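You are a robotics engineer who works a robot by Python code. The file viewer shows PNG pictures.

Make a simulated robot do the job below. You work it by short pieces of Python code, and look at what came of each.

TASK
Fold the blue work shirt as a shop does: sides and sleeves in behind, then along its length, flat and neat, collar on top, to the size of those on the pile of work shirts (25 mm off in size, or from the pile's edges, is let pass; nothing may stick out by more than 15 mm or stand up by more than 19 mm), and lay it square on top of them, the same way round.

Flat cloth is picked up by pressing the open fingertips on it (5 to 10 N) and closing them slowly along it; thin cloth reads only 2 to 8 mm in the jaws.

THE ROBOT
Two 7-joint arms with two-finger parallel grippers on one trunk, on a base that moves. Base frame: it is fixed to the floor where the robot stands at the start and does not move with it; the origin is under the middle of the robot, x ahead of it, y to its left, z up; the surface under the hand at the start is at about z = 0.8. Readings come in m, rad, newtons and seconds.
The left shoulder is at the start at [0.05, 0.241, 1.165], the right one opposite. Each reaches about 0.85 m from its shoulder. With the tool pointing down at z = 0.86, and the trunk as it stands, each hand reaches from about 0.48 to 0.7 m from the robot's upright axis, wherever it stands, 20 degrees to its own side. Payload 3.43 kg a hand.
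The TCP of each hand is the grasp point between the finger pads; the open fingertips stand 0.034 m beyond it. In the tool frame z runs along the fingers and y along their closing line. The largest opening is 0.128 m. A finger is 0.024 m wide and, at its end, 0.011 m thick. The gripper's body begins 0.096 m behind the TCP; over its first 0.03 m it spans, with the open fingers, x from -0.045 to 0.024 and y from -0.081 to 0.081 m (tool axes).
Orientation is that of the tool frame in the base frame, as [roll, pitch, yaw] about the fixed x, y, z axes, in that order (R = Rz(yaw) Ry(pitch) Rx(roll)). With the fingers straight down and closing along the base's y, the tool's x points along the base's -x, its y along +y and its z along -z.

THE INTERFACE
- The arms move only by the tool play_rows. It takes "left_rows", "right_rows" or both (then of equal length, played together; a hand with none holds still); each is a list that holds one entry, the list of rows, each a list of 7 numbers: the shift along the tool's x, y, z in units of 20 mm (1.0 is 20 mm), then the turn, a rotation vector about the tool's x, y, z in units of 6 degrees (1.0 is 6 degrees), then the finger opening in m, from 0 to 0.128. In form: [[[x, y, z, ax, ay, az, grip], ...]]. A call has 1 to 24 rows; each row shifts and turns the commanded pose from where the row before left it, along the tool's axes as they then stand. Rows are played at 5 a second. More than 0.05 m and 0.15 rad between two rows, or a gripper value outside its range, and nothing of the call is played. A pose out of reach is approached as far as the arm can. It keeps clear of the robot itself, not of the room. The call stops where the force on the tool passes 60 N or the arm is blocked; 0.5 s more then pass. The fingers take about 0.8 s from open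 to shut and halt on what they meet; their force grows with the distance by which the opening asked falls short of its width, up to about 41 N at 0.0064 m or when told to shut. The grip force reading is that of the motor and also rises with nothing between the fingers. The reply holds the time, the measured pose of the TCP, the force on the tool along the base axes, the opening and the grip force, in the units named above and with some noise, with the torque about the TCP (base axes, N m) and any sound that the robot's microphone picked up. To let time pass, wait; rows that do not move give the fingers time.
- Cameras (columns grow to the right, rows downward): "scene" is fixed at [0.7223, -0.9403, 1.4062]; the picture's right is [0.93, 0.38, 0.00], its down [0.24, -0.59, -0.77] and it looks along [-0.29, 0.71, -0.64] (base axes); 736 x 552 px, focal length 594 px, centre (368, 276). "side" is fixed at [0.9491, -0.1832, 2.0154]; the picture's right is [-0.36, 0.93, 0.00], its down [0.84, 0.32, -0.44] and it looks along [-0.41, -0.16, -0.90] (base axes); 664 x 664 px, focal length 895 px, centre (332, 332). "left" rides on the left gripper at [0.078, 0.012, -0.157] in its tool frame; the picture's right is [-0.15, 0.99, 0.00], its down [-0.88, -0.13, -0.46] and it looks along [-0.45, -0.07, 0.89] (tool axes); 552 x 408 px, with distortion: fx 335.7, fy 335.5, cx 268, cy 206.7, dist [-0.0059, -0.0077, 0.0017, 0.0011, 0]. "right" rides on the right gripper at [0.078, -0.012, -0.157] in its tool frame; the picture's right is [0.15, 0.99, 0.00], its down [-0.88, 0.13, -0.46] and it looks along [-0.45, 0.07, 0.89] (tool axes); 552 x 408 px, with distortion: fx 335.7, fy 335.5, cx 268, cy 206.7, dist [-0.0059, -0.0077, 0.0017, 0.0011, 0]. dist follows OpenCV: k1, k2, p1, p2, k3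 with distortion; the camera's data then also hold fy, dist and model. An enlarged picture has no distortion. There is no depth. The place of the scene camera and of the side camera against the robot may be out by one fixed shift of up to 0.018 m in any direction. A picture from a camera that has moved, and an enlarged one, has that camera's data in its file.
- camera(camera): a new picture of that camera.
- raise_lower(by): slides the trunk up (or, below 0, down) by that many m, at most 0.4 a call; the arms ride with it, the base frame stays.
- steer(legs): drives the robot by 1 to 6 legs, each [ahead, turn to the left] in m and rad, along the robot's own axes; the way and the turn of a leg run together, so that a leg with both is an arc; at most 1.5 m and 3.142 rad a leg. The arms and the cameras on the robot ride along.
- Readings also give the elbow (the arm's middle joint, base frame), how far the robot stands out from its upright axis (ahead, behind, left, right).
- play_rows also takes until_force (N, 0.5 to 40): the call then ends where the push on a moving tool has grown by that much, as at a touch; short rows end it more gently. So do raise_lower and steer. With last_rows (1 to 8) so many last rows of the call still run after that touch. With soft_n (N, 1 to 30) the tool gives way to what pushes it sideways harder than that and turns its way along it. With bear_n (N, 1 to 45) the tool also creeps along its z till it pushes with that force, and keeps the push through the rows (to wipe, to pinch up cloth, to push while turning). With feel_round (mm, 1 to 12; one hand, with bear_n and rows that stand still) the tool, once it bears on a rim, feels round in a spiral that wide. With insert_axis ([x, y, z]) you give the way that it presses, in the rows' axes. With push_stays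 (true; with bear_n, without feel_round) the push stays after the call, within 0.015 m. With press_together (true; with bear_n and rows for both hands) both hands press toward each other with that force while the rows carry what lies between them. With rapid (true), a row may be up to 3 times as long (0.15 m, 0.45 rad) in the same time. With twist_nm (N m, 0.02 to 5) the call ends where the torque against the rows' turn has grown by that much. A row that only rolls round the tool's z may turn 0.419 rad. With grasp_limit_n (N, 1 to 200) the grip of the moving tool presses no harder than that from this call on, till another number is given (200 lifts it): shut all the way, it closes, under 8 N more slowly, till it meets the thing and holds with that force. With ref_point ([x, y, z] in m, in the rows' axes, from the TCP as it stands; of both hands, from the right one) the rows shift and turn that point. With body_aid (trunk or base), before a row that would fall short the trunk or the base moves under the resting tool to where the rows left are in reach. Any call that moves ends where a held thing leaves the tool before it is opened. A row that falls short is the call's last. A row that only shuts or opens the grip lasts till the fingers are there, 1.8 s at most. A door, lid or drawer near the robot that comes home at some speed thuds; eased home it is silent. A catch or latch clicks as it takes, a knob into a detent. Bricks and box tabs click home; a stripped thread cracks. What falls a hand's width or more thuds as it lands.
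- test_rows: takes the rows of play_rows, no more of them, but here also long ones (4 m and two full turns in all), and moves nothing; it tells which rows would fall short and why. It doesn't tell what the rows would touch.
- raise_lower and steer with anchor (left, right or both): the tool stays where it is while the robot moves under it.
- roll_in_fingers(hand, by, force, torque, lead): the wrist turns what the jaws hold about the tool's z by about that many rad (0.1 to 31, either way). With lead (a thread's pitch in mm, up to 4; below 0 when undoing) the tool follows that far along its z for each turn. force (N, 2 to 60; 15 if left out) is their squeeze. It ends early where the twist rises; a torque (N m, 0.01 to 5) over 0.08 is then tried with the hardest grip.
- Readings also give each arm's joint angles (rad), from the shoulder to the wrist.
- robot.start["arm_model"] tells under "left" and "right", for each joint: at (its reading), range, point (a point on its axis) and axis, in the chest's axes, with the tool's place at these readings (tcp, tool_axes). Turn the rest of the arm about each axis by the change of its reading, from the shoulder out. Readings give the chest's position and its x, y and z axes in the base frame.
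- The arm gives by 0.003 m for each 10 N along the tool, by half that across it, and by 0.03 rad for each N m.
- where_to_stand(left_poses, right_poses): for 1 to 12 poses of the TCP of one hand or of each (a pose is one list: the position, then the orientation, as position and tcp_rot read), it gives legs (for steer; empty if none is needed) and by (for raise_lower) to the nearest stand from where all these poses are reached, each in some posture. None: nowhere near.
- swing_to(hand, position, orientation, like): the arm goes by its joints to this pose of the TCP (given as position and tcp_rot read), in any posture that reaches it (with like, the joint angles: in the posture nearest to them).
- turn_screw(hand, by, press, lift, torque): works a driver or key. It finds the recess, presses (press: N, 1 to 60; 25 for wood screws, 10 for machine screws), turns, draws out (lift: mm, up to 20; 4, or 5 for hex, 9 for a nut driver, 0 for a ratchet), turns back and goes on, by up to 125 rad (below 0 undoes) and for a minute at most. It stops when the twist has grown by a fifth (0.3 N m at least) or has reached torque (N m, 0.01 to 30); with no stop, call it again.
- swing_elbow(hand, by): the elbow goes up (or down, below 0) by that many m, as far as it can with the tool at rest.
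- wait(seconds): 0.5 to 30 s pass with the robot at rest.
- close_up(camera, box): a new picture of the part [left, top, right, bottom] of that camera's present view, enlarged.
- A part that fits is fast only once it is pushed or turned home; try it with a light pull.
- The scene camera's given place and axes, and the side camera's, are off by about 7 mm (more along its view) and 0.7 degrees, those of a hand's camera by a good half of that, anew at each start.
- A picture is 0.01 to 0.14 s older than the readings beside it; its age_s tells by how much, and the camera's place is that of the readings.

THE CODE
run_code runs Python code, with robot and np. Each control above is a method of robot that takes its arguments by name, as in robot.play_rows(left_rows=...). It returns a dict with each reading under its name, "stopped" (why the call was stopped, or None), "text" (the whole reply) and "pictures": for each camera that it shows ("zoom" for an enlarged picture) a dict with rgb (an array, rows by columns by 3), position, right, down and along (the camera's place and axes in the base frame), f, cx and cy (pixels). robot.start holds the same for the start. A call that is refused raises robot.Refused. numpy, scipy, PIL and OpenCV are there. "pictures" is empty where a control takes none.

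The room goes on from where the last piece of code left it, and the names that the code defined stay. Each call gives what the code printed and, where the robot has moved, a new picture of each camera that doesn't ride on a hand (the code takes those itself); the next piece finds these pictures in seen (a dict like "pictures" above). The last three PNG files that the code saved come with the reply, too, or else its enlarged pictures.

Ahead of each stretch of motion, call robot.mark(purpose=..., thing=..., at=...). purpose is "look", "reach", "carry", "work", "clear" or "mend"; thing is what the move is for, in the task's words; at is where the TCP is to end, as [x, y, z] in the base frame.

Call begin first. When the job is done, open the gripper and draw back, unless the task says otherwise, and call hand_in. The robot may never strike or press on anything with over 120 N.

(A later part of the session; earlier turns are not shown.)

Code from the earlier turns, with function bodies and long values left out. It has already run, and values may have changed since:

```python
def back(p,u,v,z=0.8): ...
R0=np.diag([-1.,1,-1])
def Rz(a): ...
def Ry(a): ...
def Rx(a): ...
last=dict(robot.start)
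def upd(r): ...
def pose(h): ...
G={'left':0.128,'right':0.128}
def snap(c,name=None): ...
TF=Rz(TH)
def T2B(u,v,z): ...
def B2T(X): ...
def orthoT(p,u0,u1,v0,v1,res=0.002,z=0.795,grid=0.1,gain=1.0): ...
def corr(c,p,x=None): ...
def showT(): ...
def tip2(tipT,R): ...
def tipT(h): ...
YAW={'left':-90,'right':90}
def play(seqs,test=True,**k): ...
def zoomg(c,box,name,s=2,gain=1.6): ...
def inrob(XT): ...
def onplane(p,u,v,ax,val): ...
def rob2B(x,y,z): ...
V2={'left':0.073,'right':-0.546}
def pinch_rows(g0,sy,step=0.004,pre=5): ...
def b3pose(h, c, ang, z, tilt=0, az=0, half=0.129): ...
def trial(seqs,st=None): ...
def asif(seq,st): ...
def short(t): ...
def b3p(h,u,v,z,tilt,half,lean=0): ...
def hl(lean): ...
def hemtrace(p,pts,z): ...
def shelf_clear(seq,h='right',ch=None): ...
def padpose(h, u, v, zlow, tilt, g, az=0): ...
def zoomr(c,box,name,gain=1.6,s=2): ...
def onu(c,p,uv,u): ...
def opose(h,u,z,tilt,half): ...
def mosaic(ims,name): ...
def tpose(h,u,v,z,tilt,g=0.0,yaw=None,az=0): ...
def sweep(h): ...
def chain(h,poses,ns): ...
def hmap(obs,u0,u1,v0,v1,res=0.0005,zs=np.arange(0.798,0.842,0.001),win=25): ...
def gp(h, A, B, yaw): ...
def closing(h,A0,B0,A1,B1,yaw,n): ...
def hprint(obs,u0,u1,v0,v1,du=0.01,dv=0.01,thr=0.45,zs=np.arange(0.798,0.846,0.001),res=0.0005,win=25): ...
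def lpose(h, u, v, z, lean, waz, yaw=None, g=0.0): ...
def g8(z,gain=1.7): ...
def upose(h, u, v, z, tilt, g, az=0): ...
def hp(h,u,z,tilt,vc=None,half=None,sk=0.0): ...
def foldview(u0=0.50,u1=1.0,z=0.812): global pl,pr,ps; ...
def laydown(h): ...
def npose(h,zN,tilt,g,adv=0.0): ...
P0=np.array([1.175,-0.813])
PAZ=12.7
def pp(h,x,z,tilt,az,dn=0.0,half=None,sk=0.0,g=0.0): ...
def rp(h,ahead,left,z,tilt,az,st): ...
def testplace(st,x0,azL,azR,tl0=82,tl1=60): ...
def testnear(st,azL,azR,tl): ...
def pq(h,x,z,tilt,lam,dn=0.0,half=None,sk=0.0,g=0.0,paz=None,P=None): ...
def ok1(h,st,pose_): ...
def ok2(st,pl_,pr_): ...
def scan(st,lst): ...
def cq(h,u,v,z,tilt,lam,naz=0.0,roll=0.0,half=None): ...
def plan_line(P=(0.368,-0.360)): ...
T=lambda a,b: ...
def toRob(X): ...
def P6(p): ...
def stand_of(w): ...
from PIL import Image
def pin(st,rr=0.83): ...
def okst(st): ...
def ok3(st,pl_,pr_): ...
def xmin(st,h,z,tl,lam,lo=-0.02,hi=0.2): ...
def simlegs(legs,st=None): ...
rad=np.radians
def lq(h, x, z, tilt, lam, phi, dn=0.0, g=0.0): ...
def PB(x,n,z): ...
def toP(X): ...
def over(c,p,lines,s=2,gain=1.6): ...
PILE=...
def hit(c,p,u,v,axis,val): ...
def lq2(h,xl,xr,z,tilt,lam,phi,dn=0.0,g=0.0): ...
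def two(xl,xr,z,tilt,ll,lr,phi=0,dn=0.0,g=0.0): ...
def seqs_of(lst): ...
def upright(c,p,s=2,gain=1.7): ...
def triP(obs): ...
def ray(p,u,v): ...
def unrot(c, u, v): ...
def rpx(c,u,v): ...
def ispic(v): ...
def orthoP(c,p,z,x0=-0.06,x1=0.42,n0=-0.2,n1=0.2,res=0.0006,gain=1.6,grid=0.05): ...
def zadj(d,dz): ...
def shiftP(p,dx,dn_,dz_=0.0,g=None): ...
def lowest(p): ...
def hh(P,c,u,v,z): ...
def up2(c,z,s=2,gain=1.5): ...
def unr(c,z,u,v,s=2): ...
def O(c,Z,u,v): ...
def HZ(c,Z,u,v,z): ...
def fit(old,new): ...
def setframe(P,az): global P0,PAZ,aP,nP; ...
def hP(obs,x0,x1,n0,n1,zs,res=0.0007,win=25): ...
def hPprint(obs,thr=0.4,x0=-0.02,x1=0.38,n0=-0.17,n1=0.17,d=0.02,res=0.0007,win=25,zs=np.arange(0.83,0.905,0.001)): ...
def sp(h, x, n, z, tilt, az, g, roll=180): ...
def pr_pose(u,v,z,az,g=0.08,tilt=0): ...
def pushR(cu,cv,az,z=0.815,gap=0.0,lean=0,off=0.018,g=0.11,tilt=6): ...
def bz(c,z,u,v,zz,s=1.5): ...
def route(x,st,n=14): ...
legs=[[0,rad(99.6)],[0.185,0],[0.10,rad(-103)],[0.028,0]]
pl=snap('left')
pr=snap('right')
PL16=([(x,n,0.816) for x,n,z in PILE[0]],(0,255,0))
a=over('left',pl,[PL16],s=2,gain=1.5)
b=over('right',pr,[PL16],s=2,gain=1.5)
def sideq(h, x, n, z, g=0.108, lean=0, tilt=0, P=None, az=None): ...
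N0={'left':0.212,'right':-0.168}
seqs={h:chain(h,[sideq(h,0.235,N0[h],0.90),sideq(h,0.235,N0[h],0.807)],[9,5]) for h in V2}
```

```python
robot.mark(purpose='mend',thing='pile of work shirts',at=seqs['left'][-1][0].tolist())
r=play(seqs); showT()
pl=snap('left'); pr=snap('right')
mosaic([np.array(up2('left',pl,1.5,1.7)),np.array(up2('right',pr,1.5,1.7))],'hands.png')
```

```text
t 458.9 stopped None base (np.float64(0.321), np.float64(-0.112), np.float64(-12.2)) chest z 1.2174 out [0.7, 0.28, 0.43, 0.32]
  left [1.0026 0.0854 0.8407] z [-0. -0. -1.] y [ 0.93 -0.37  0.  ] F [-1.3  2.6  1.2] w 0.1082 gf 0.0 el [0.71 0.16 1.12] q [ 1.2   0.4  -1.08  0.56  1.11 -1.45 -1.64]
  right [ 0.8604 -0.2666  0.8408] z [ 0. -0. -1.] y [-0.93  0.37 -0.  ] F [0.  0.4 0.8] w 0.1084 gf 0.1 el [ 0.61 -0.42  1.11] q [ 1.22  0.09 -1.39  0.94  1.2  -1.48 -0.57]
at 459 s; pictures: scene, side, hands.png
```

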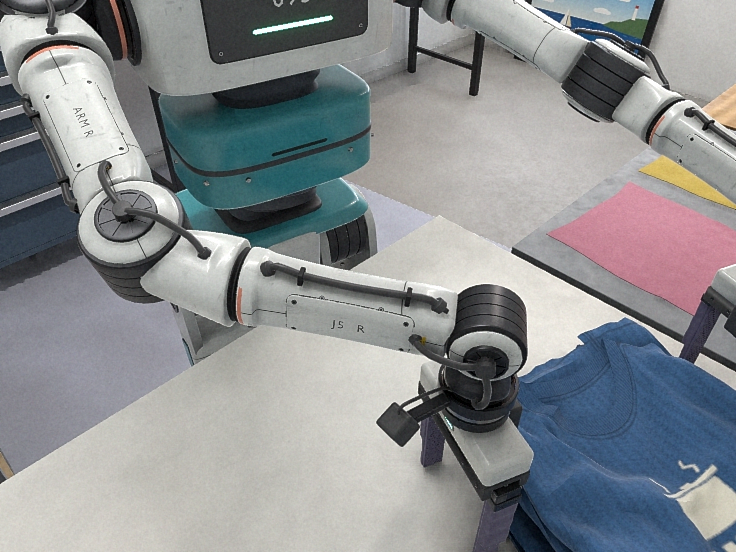

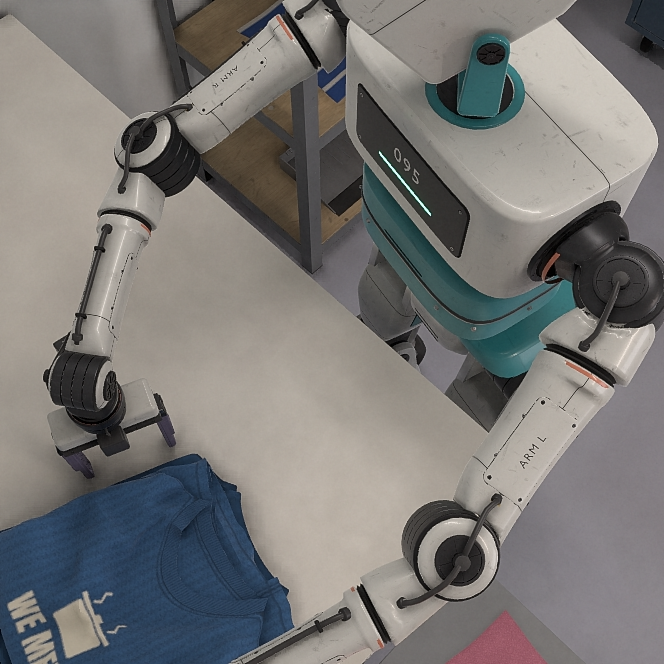

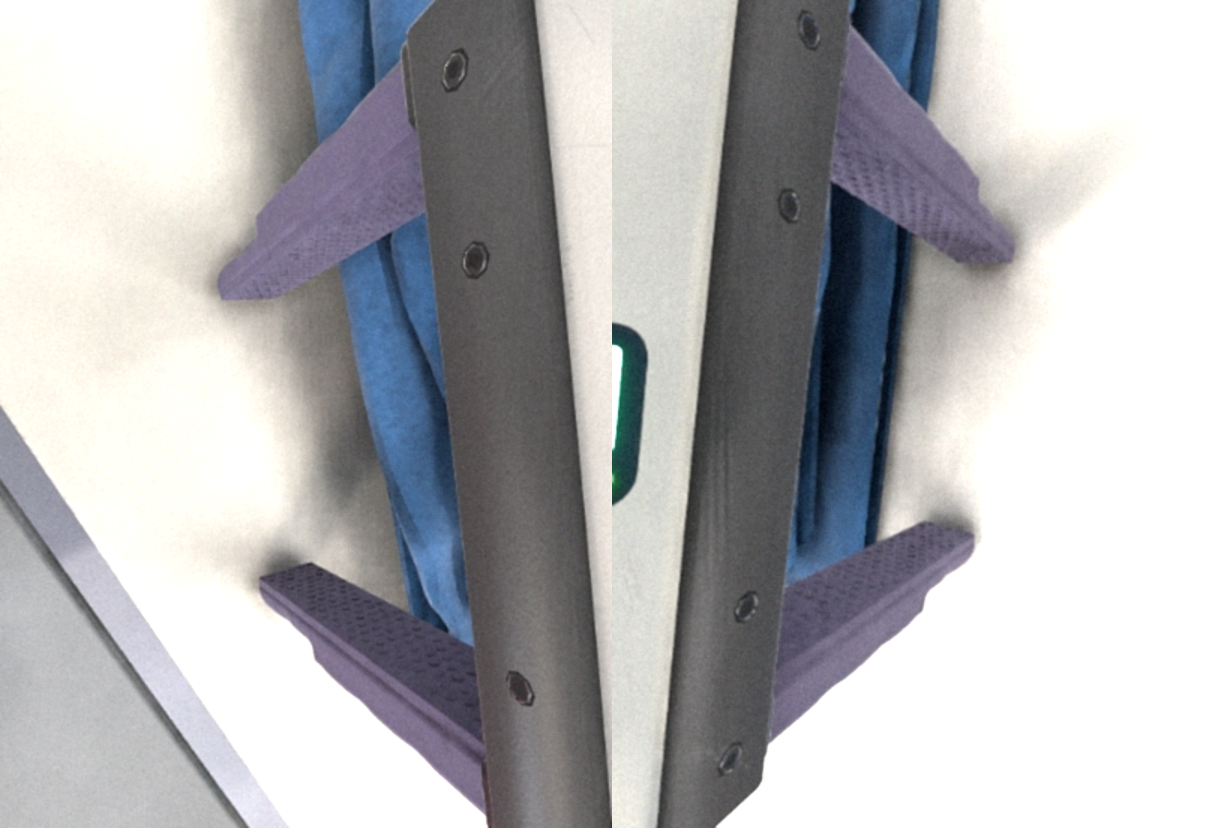

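```python
N1={'left':0.166,'right':-0.148}
seqs={h:chain(h,[sideq(h,0.235,N1[h],0.807)],[6]) for h in V2}
r=play(seqs); showT()
r=play({h:[(*pose(h),0.108)]*7 for h in V2},bear_n=9,press_together=True); print(r['text'][:500]); showT()
for h in V2: print(h,toP(T2B(*tipT(h))).round(4))
pl=snap('left'); pr=snap('right')
mosaic([np.array(up2('left',pl,1.5,1.7)),np.array(up2('right',pr,1.5,1.7))],'hands.png')
```

```text
t 460.5 stopped None base (np.float64(0.321), np.float64(-0.112), np.float64(-12.2)) chest z 1.2174 out [0.69, 0.28, 0.41, 0.3]
  left [0.9859 0.0434 0.8405] z [ 0.  0. -1.] y [ 0.93 -0.37 -0.  ] F [ 0.8  4.9 -0.7] w 0.1082 gf 0.3 el [0.71 0.16 1.11] q [ 1.16  0.39 -1.09  0.72  1.09 -1.49 -1.49]
  right [ 0.867  -0.2509  0.8411] z [-0.   -0.01 -1.  ] y [-0.93  0.38 -0.  ] F [-1.5 -3.7  2. ] w 0.1084 gf 0.1 el [ 0.61 -0.4   1.12] q [ 1.22  0.02 -1.39  0.85  1.19 -1.47 -0.57]
time_s: 462.9
left_position: [0.9173, -0.3626, 0.8408]
left_tcp_rot: [-3.142, -0.007, 0.778]
left_force: [4.5, 5.8, -1.5]
left_mean force: [5.28, 6.07, -1.86]
left_wrist_torque: [-0.45, 0.0, 0.36]
left_grip_width: 0.1084
left_grasp_force: 1.2
left_joint angles: [1.162, 0.391, -1.086, 0.726, 1.08, -1.494, -1.473]
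left_elbow: [0.714, -0.143, 1.11]
right_position: [0.6922, -0.5787, 0.8402]
right_tcp_rot: [3.14, -0.003, -2.37]
right_force: [-6.2, -2.0, -1.3]
right_mean force: [-6.34, -3.99, 1.58]
ri
t 462.9 stopped None base (np.float64(0.321), np.float64(-0.112), np.float64(-12.2)) chest z 1.2173 out [0.69, 0.28, 0.41, 0.29]
  left [0.9855 0.0418 0.8408] z [ 0.    0.01 -1.  ] y [ 0.93 -0.37  0.  ] F [ 1.8  7.1 -1.5] w 0.1084 gf 1.2 el [0.71 0.16 1.11] q [ 1.16  0.39 -1.09  0.73  1.08 -1.49 -1.47]
  right [ 0.8677 -0.2471  0.8402] z [-0. -0. -1.] y [-0.93  0.37  0.  ] F [-4.9 -4.3 -1.3] w 0.1082 gf 0.2 el [ 0.61 -0.4   1.12] q [ 1.22  0.01 -1.39  0.83  1.19 -1.47 -0.59]
left [0.2344 0.1653 0.8068]
right [ 0.2354 -0.1471  0.8062]
at 463 s; pictures: scene, side, hands.png
```

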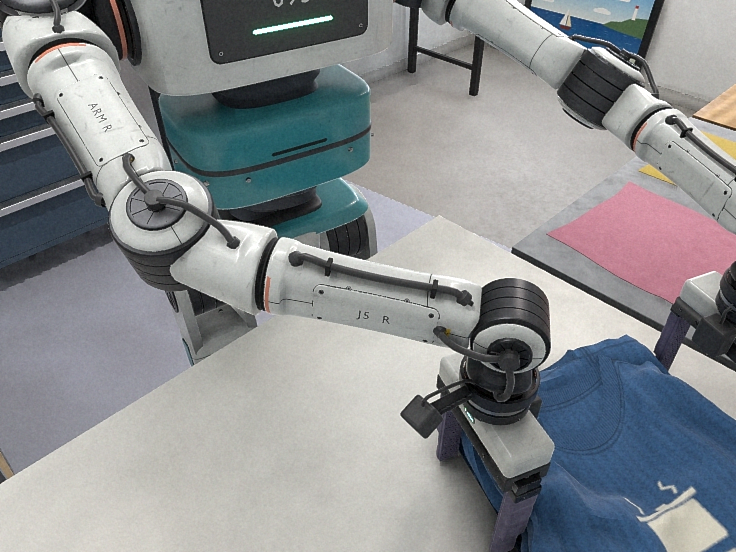

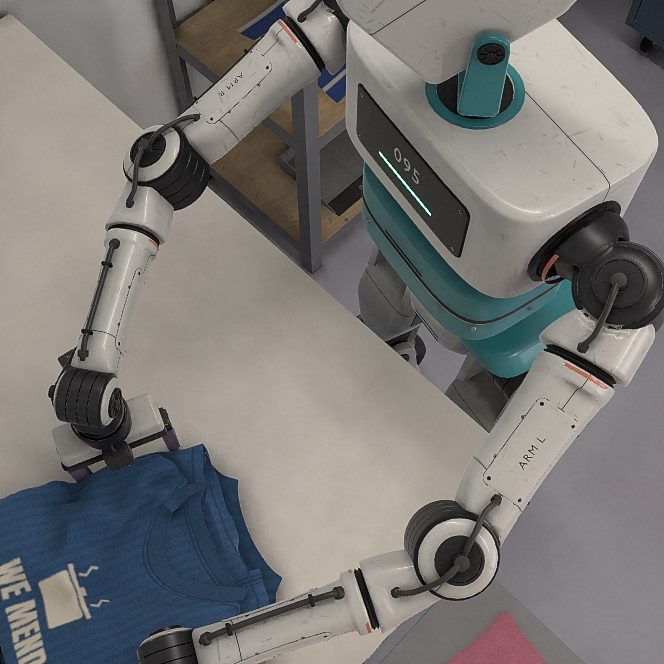

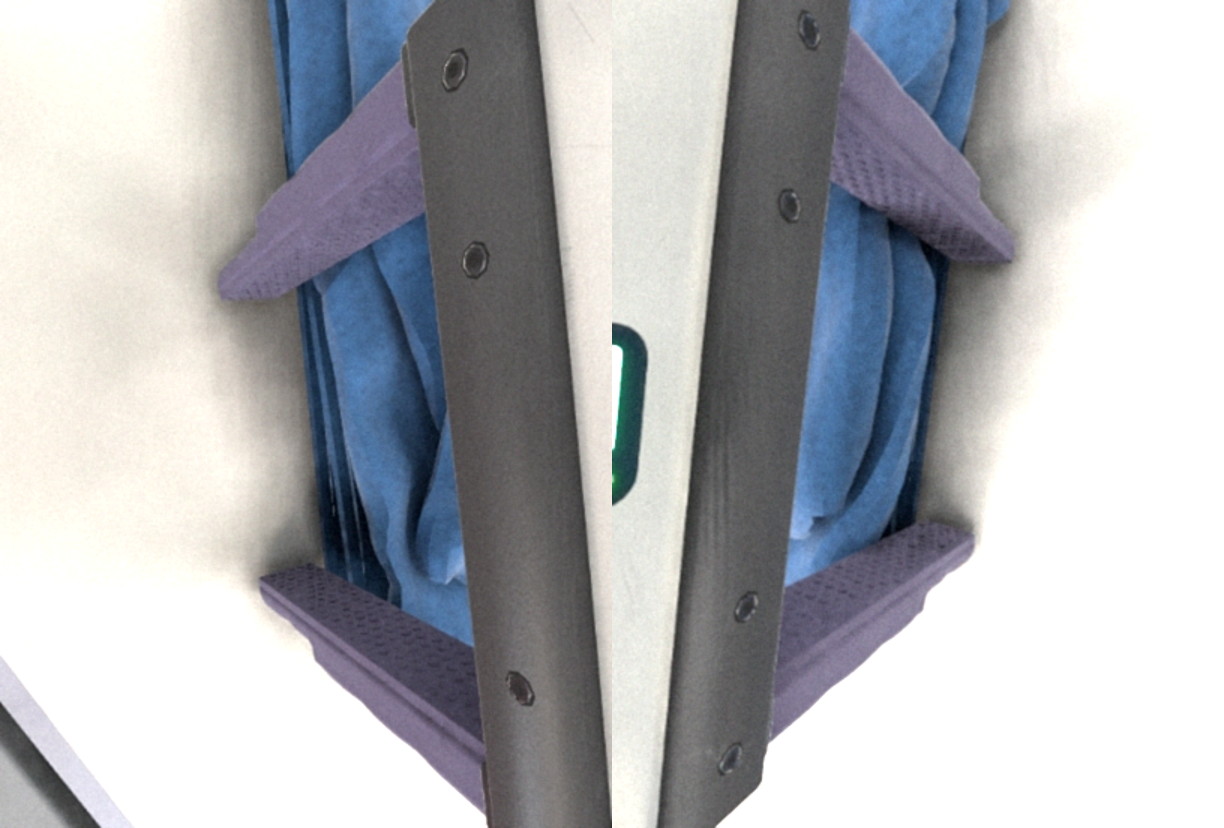

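```python
def rigid(M0,az0,M1,az1,n,ease=True,start=None):
    # both hands carried as one body from (M0,az0) to (M1,az1), table frame
    out={h:[] for h in V2}; M0=np.r_[M0,0]; M1=np.r_[M1,0]
    for h in V2:
        p,R=pose(h) if start is None else start[h][:2]; pT=B2T(p)
        for i in range(1,n+1):
            s=i/n
            if ease: s=0.5*s+0.5*(3*s*s-2*s**3)
            Q=Rz((az1-az0)*s); out[h].append((TF@(M0+(M1-M0)*s+Q@(pT-M0)),TF@Q@TF.T@R,G[h]))
    return out
def heldM():
    a,b=tipT('left'),tipT('right'); d=a-b
    return ((a+b)/2)[:2],np.degrees(np.arctan2(d[1],d[0]))-90,np.linalg.norm(d[:2])
M,az,w=heldM(); print(M,az,w)
seqs=rigid(M,az,(0.80,-0.137),0.0,12)
robot.mark(purpose='mend',thing='pile of work shirts',at=T2B(0.60,0.06,0.841).tolist())
r=play(seqs,bear_n=9,press_together=True); showT(); print(heldM())
```

```text
[ 0.92661215 -0.10256791] -22.18039069549762 0.31238093297934816
t 466.4 stopped None base (np.float64(0.321), np.float64(-0.112), np.float64(-12.2)) chest z 1.2174 out [0.58, 0.28, 0.51, 0.38]
  left [0.7981 0.0175 0.8412] z [ 0.    0.01 -1.  ] y [1.   0.01 0.  ] F [2.5 9.4 1.7] w 0.1082 gf 0.4 el [0.64 0.27 1.06] q [ 0.8   0.74 -1.01  1.79  1.03 -1.68 -0.49]
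  right [ 0.8028 -0.2903  0.8405] z [ 0.   -0.01 -1.  ] y [-1. -0. -0.] F [-0.6 -6.6 -0.5] w 0.1082 gf 0.9 el [ 0.58 -0.49  1.1 ] q [ 1.17  0.31 -1.42  1.33  1.19 -1.51 -0.78]
(array([ 0.80050882, -0.13639679]), np.float64(0.8606530619705808), np.float64(0.3085483876034808))
at 466 s; pictures: scene, side
```

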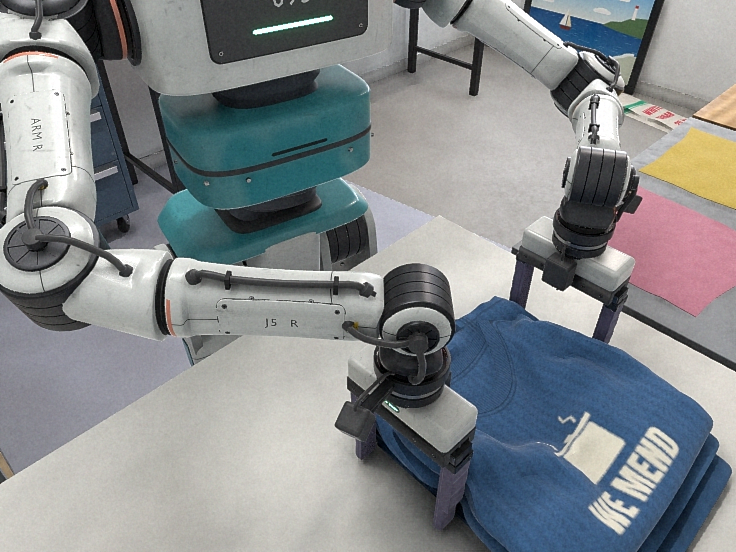

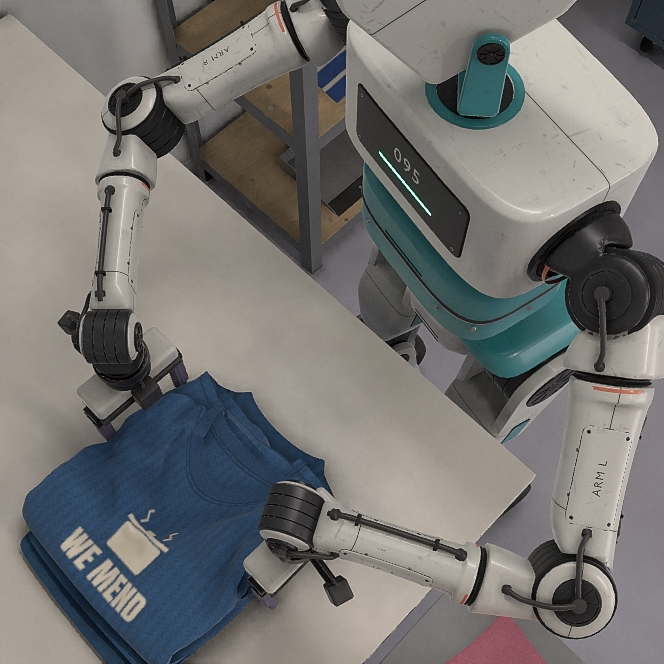

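```python
ps=snap('side'); q=corr('side',ps)
print([B2T(back(q,u,v,0.834)).round(3) for u,v in[(251,393),(324,459)]])
r=upd(robot.steer(legs=[[-0.195,0]])); showT(); print(heldM())
ps=snap('side')
Image.fromarray(orthoT(corr('side',ps),0.42,0.95,-0.32,0.16,0.0006,0.826,0.05,2.0)).save('a.png')
```

```text
[array([ 0.682, -0.207,  0.834]), array([ 0.676, -0.064,  0.834])]
t 473.6 stopped None base (np.float64(0.13), np.float64(-0.069), np.float64(-11.8)) chest z 1.2174 out [0.58, 0.28, 0.51, 0.38]
  left [0.6043 0.0589 0.8412] z [ 0.    0.01 -1.  ] y [1.   0.01 0.  ] F [-1.7  5.7  0.2] w 0.1082 gf 0.3 el [0.45 0.31 1.06] q [ 0.8   0.74 -1.02  1.79  1.03 -1.68 -0.49]
  right [ 0.6116 -0.2471  0.8414] z [ 0.   -0.01 -1.  ] y [-1. -0. -0.] F [ 0.5 -5.4  0.6] w 0.108 gf 0.0 el [ 0.39 -0.45  1.1 ] q [ 1.17  0.31 -1.42  1.33  1.19 -1.51 -0.78]
(array([ 0.60802666, -0.09411486]), np.float64(1.349599212430789), np.float64(0.30668813026258424))
at 474 s; pictures: scene, side, a.png
```

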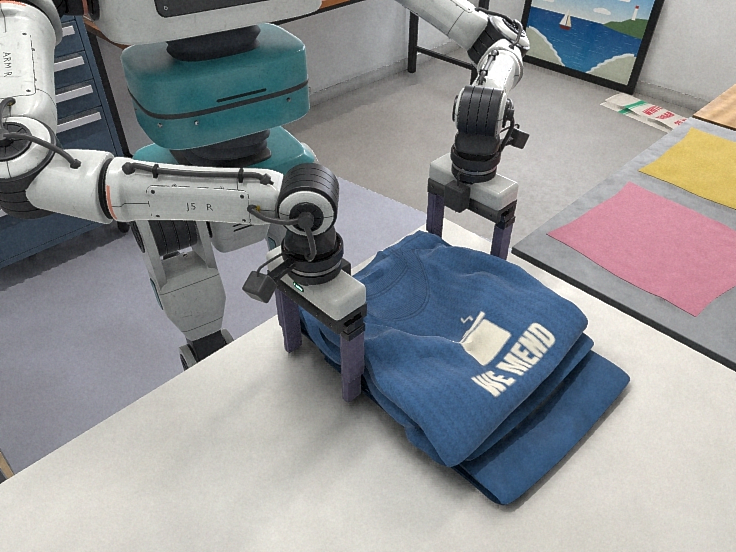

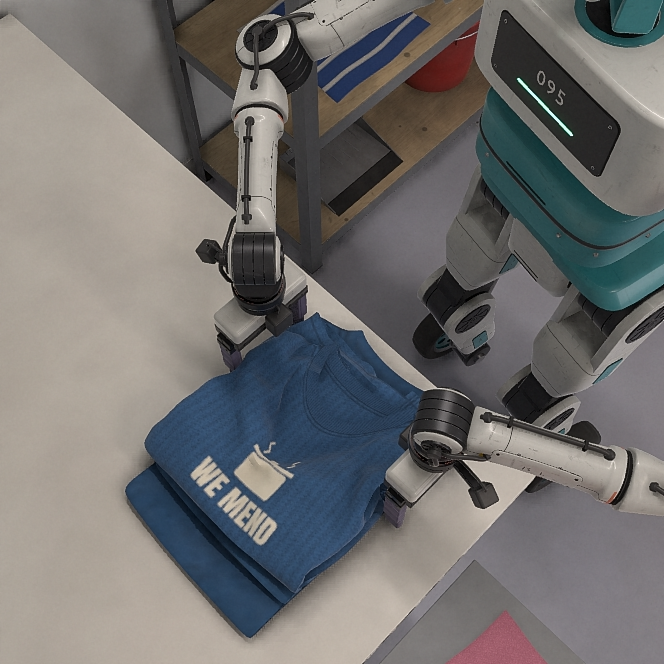

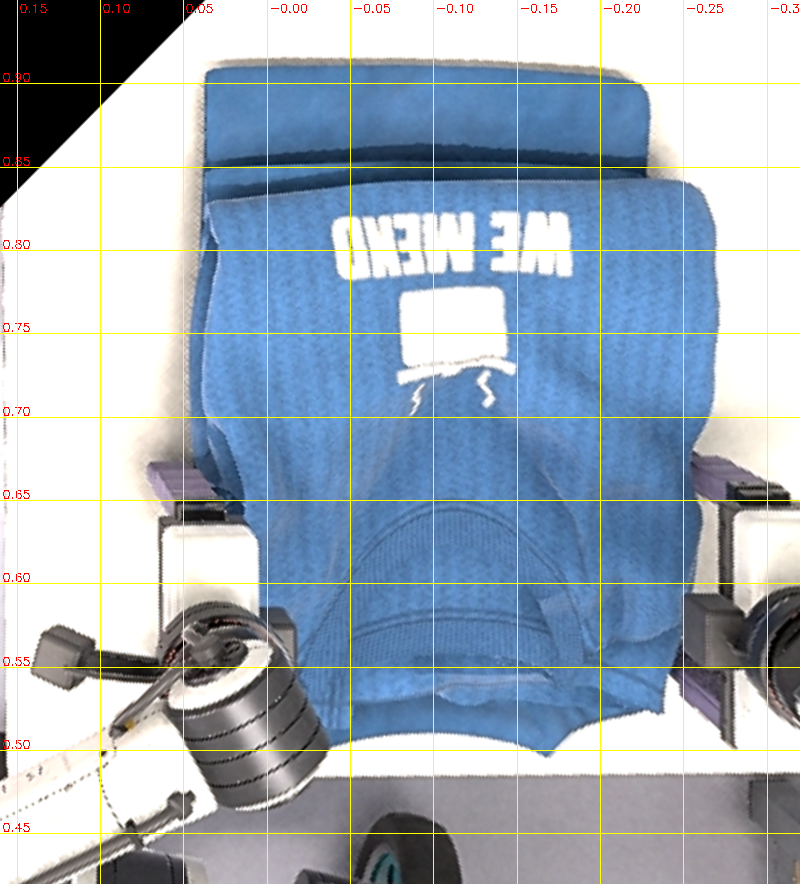

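```python
def sidehold(M,az,half,z,lean=0,g=0.108):
    return {h:sideq(h,0,(1 if h=='left' else -1)*half,z,g,lean,0,M,az) for h in V2}
M,az,w=heldM()
a=sidehold(M,az,0.160,0.809); b=sidehold(M,az,0.160,0.823); c=sidehold(M,az,0.155,0.823)
r=play({h:chain(h,[a[h],b[h],c[h]],[1,2,1]) for h in V2})
r=play({h:[(*pose(h),0.108)]*4 for h in V2},bear_n=9,press_together=True); print(heldM())
M,az,w=heldM()
r=play(rigid(M,az,M+[0.058,0.001],az-0.8,7),bear_n=9,press_together=True); showT(); print(heldM())
ps=snap('side')
Image.fromarray(orthoT(corr('side',ps),0.42,0.95,-0.32,0.16,0.0006,0.826,0.05,2.0)).save('a.png')
z=zoomg('scene',[440,300,680,520],'b.png',s=1.4,gain=1.6)
```

```text
(array([ 0.6078333 , -0.09367569]), np.float64(1.2763923196147857), np.float64(0.2989651991938931))
t 478.0 stopped None base (np.float64(0.131), np.float64(-0.069), np.float64(-11.8)) chest z 1.2174 out [0.63, 0.28, 0.48, 0.33]
  left [0.6643 0.0518 0.8569] z [-0.01  0.   -1.  ] y [ 1.    0.   -0.01] F [-4.6  4.7 -0.7] w 0.1082 gf 0.3 el [0.47 0.28 1.07] q [ 0.92  0.63 -1.    1.53  1.06 -1.69 -0.64]
  right [ 0.6663 -0.2353  0.8567] z [-0.01 -0.   -1.  ] y [-1.   -0.02  0.01] F [-1.5 -3.3  1.2] w 0.108 gf 0.1 el [ 0.41 -0.4   1.12] q [ 1.24  0.13 -1.38  0.99  1.22 -1.51 -0.96]
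(array([ 0.66502514, -0.09175132]), np.float64(0.44224141864376065), np.float64(0.28730299907096185))
at 478 s; pictures: scene, side, a.png, b.png
```

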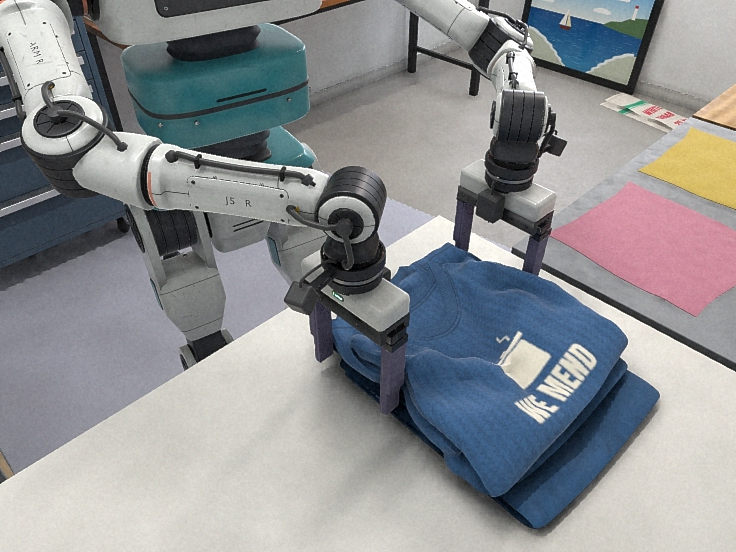

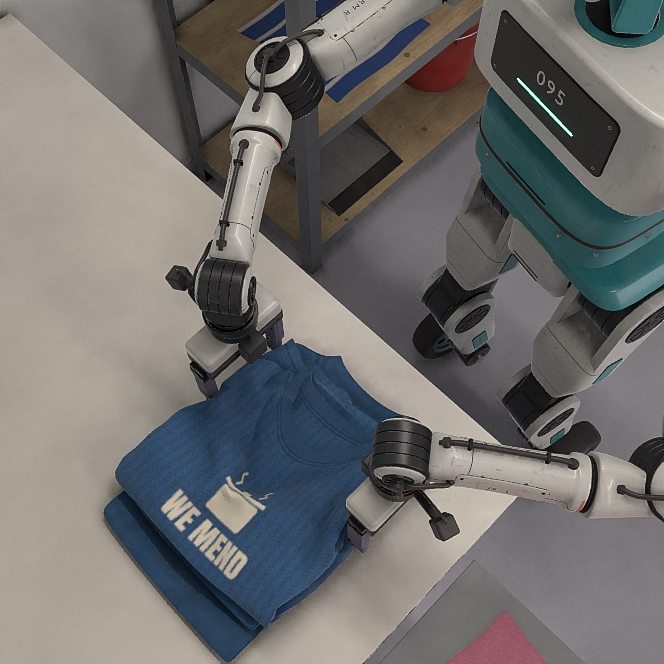

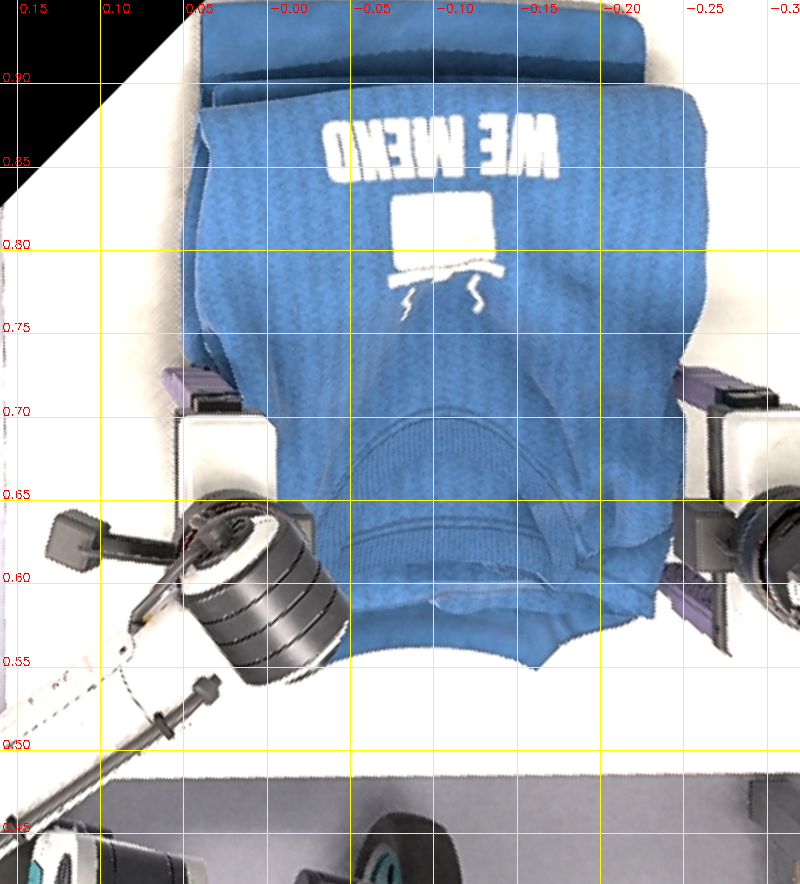

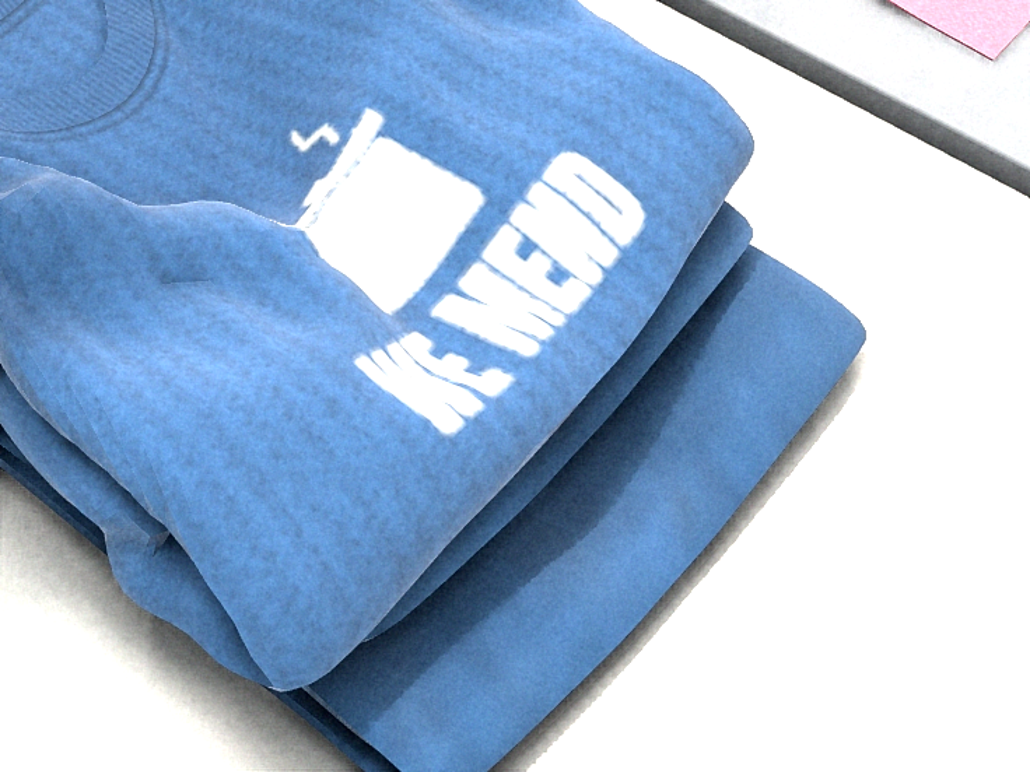

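```python
ZA=robot.close_up(camera='left',box=[100,0,400,400])['pictures']['zoom']; ZB=robot.close_up(camera='right',box=[100,0,400,400])['pictures']['zoom']
mosaic([np.array(up2('left',ZA,1.5,2.2)),np.array(up2('right',ZB,1.5,2.2))],'a.png')
z=zoomg('scene',[290,310,470,470],'b.png',s=1.4,gain=2.2)
print(last['left_force'],last['right_force'],last['left_wrist_torque'],last['right_wrist_torque'])
```

```text
[-2.3, 6.2, -0.7] [-2.7, -2.4, 1.2] [-0.42, -0.47, -0.15] [-0.14, -0.06, 0.11]
at 478 s; pictures: a.png, b.png
```

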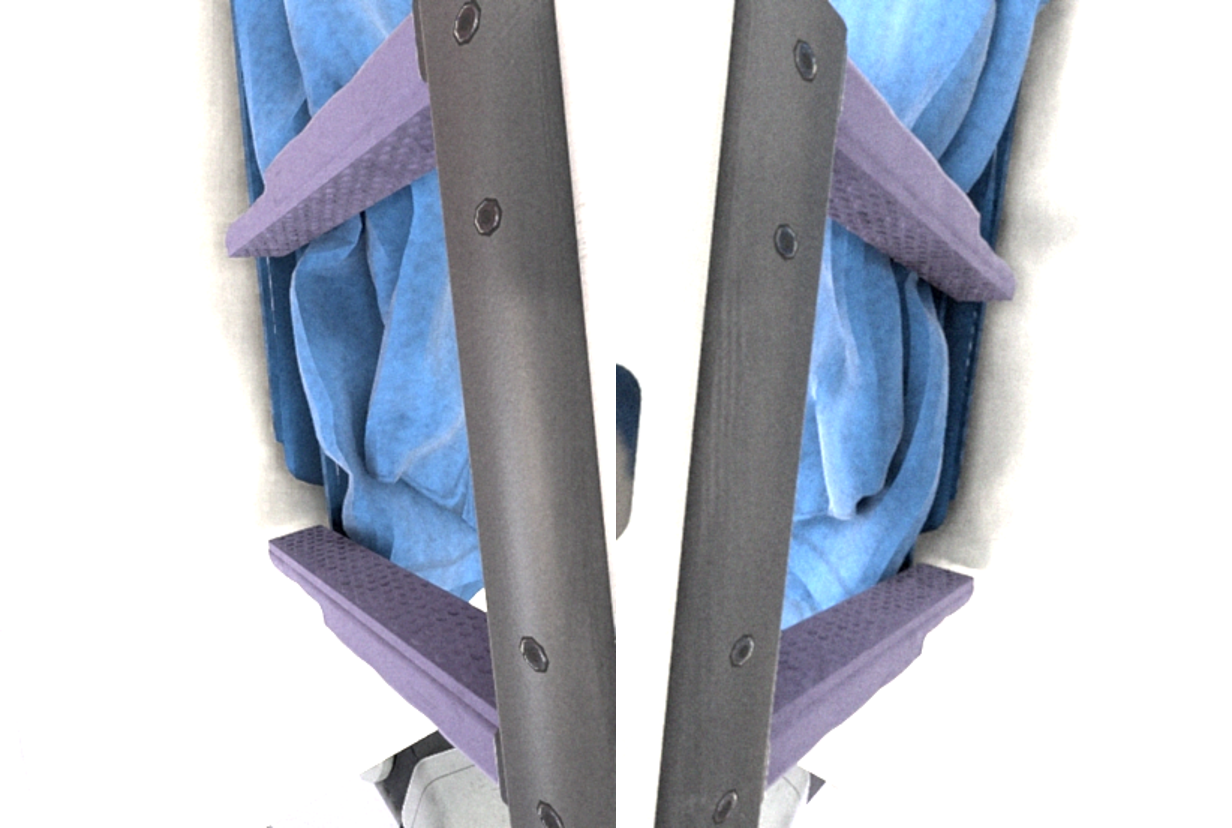

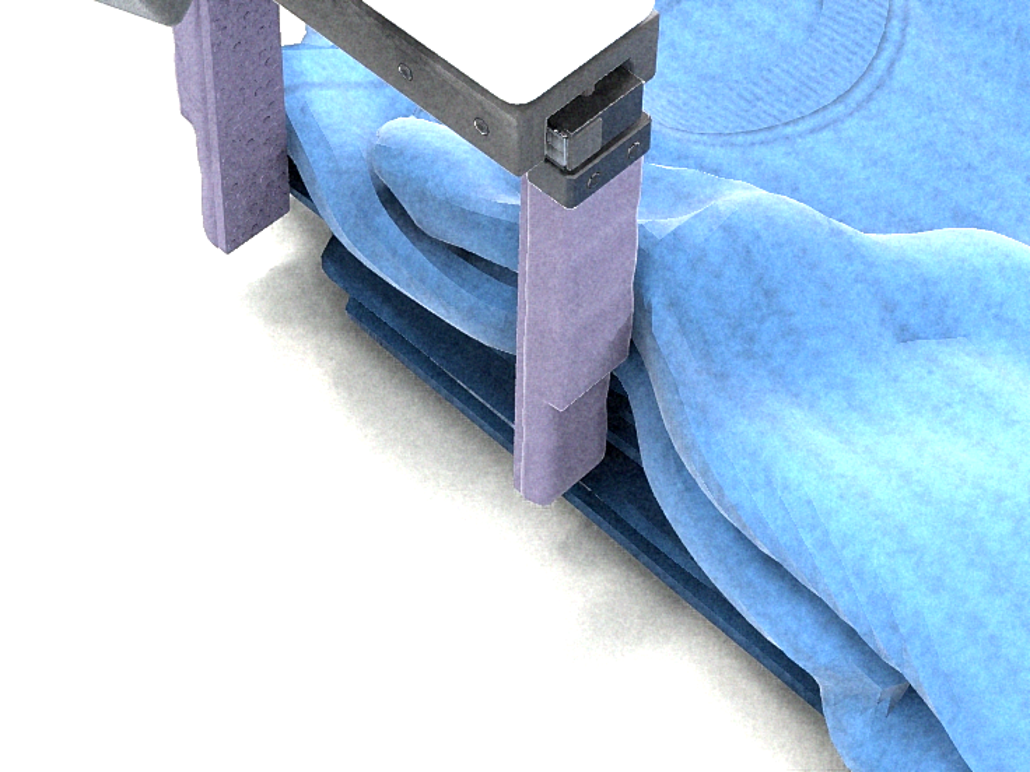

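```python
def faredges(u0=0.80,u1=1.06):
    global ps
    ps=snap('side')
    return orthoT(corr('side',ps),0.50,u1,-0.32,0.16,0.0007,0.822,0.05,2.0)
M,az,w=heldM()
s=rigid(M,az,M+[0.045,0.002],az+1.0,7)
dz=[0.003,0.005,0.005,0.005,0.005,0.005,0.004]
s={h:[(p+[0,0,d],R,g) for (p,R,g),d in zip(s[h],dz)] for h in V2}
s={h:[(*pose(h),0.108)]*2+[(pose(h)[0]+[0,0,0.003],pose(h)[1],0.108)]+s[h] for h in V2}
r=play(s,bear_n=13,press_together=True); showT(); print(heldM())
Image.fromarray(faredges()).save('a.png')
z=zoomg('scene',[470,320,730,550],'b.png',s=1.3,gain=1.7)
```

```text
t 480.6 stopped None base (np.float64(0.131), np.float64(-0.069), np.float64(-11.8)) chest z 1.2174 out [0.67, 0.28, 0.46, 0.3]
  left [0.7078 0.0417 0.8616] z [-0.01  0.01 -1.  ] y [ 1.    0.02 -0.01] F [-1.2  9.8  2.1] w 0.108 gf 0.1 el [0.49 0.25 1.08] q [ 1.01  0.52 -1.01  1.3   1.04 -1.68 -0.74]
  right [ 0.7132 -0.2224  0.8604] z [-0.01 -0.   -1.  ] y [-1.   -0.03  0.01] F [-1.  -6.   1.3] w 0.108 gf 0.1 el [ 0.43 -0.31  1.14] q [ 1.31 -0.14 -1.35  0.45  1.23 -1.45 -1.23]
(array([ 0.71023909, -0.0902512 ]), np.float64(1.1715982072241076), np.float64(0.26457317036018263))
at 481 s; pictures: scene, side, a.png, b.png
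```

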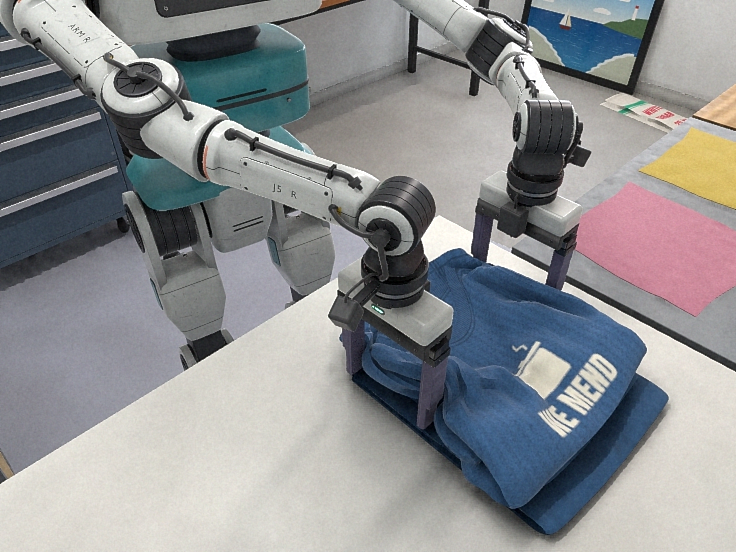

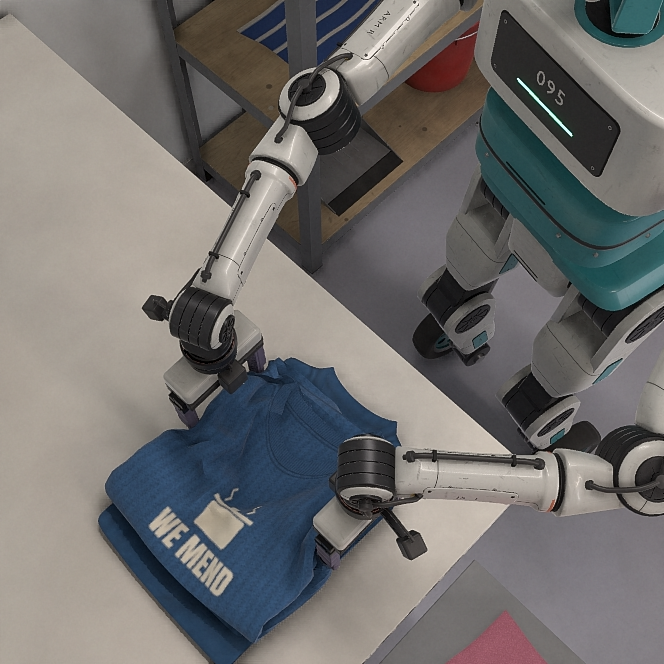

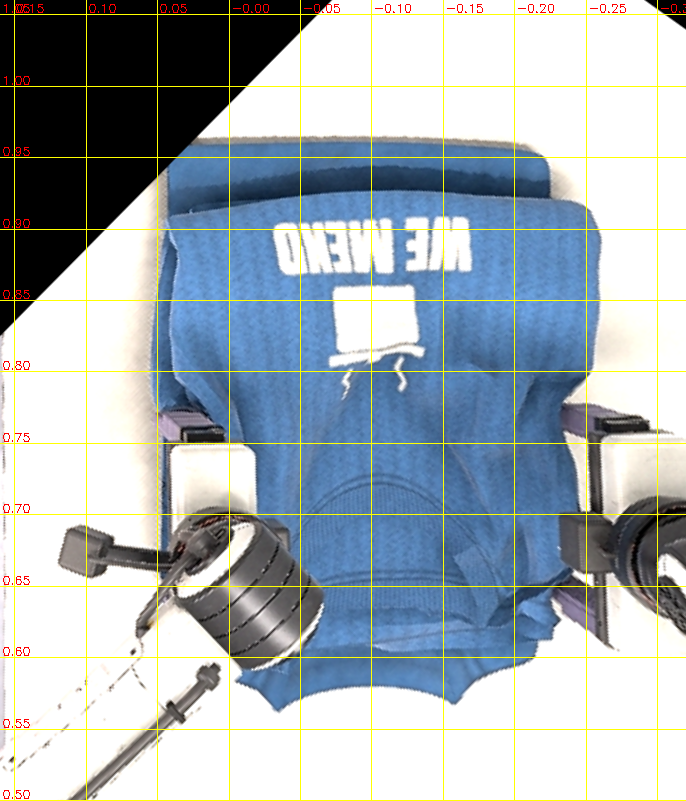

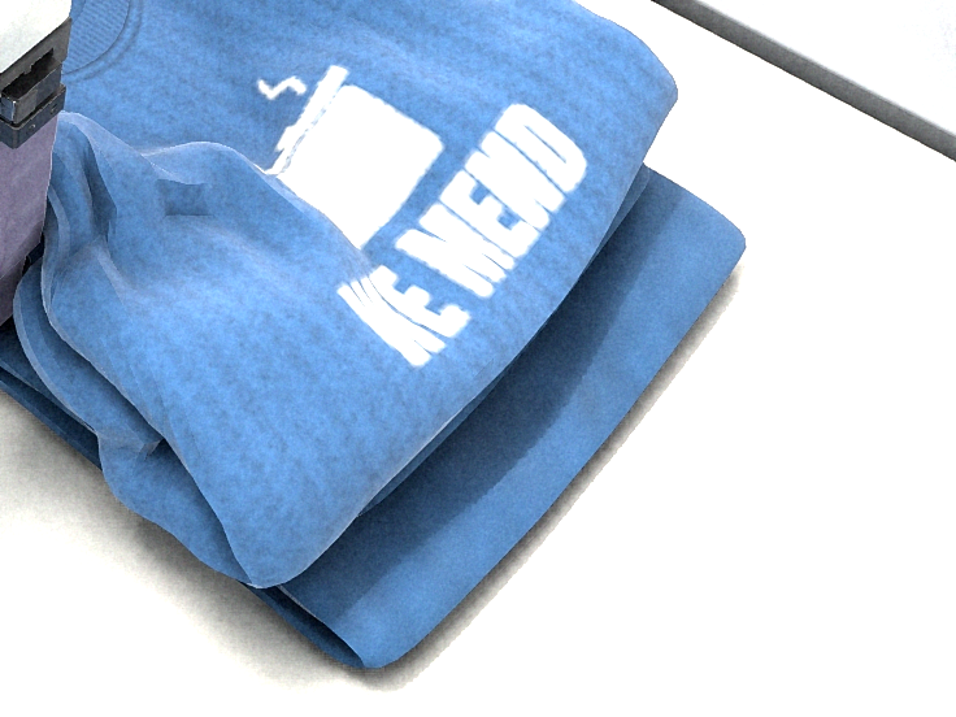

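```python
M,az,w=heldM()
a=sidehold(M,az,0.150,0.826); b=sidehold(M+[-0.012,0],az,0.185,0.826)
r=play({h:chain(h,[a[h],b[h]],[3,3]) for h in V2}); showT(); print(heldM())
Image.fromarray(faredges()).save('a.png')
ZA=robot.close_up(camera='left',box=[100,0,400,400])['pictures']['zoom']; ZB=robot.close_up(camera='right',box=[100,0,400,400])['pictures']['zoom']
mosaic([np.array(up2('left',ZA,1.5,2.2)),np.array(up2('right',ZB,1.5,2.2))],'c.png')
z=zoomg('scene',[310,300,600,550],'b.png',s=1.4,gain=2.0)
```

```text
t 483.1 stopped None base (np.float64(0.131), np.float64(-0.069), np.float64(-11.8)) chest z 1.2174 out [0.67, 0.28, 0.5, 0.32]
  left [0.6937 0.0917 0.8586] z [ 0.   -0.01 -1.  ] y [1.   0.02 0.  ] F [-2.6  1.1 -2.1] w 0.1082 gf 0.0 el [0.47 0.3  1.08] q [ 0.93  0.69 -0.96  1.45  1.08 -1.65 -0.75]
  right [ 0.7023 -0.2723  0.8594] z [ 0.    0.01 -1.  ] y [-1.   -0.02 -0.  ] F [-0.1  0.5  0.8] w 0.108 gf 0.0 el [ 0.42 -0.38  1.13] q [ 1.26  0.08 -1.33  0.73  1.22 -1.48 -1.17]
(array([ 0.69809913, -0.0902444 ]), np.float64(1.3514013966827747), np.float64(0.36326141624977415))
at 483 s; pictures: scene, side, a.png, c.png, b.png
```

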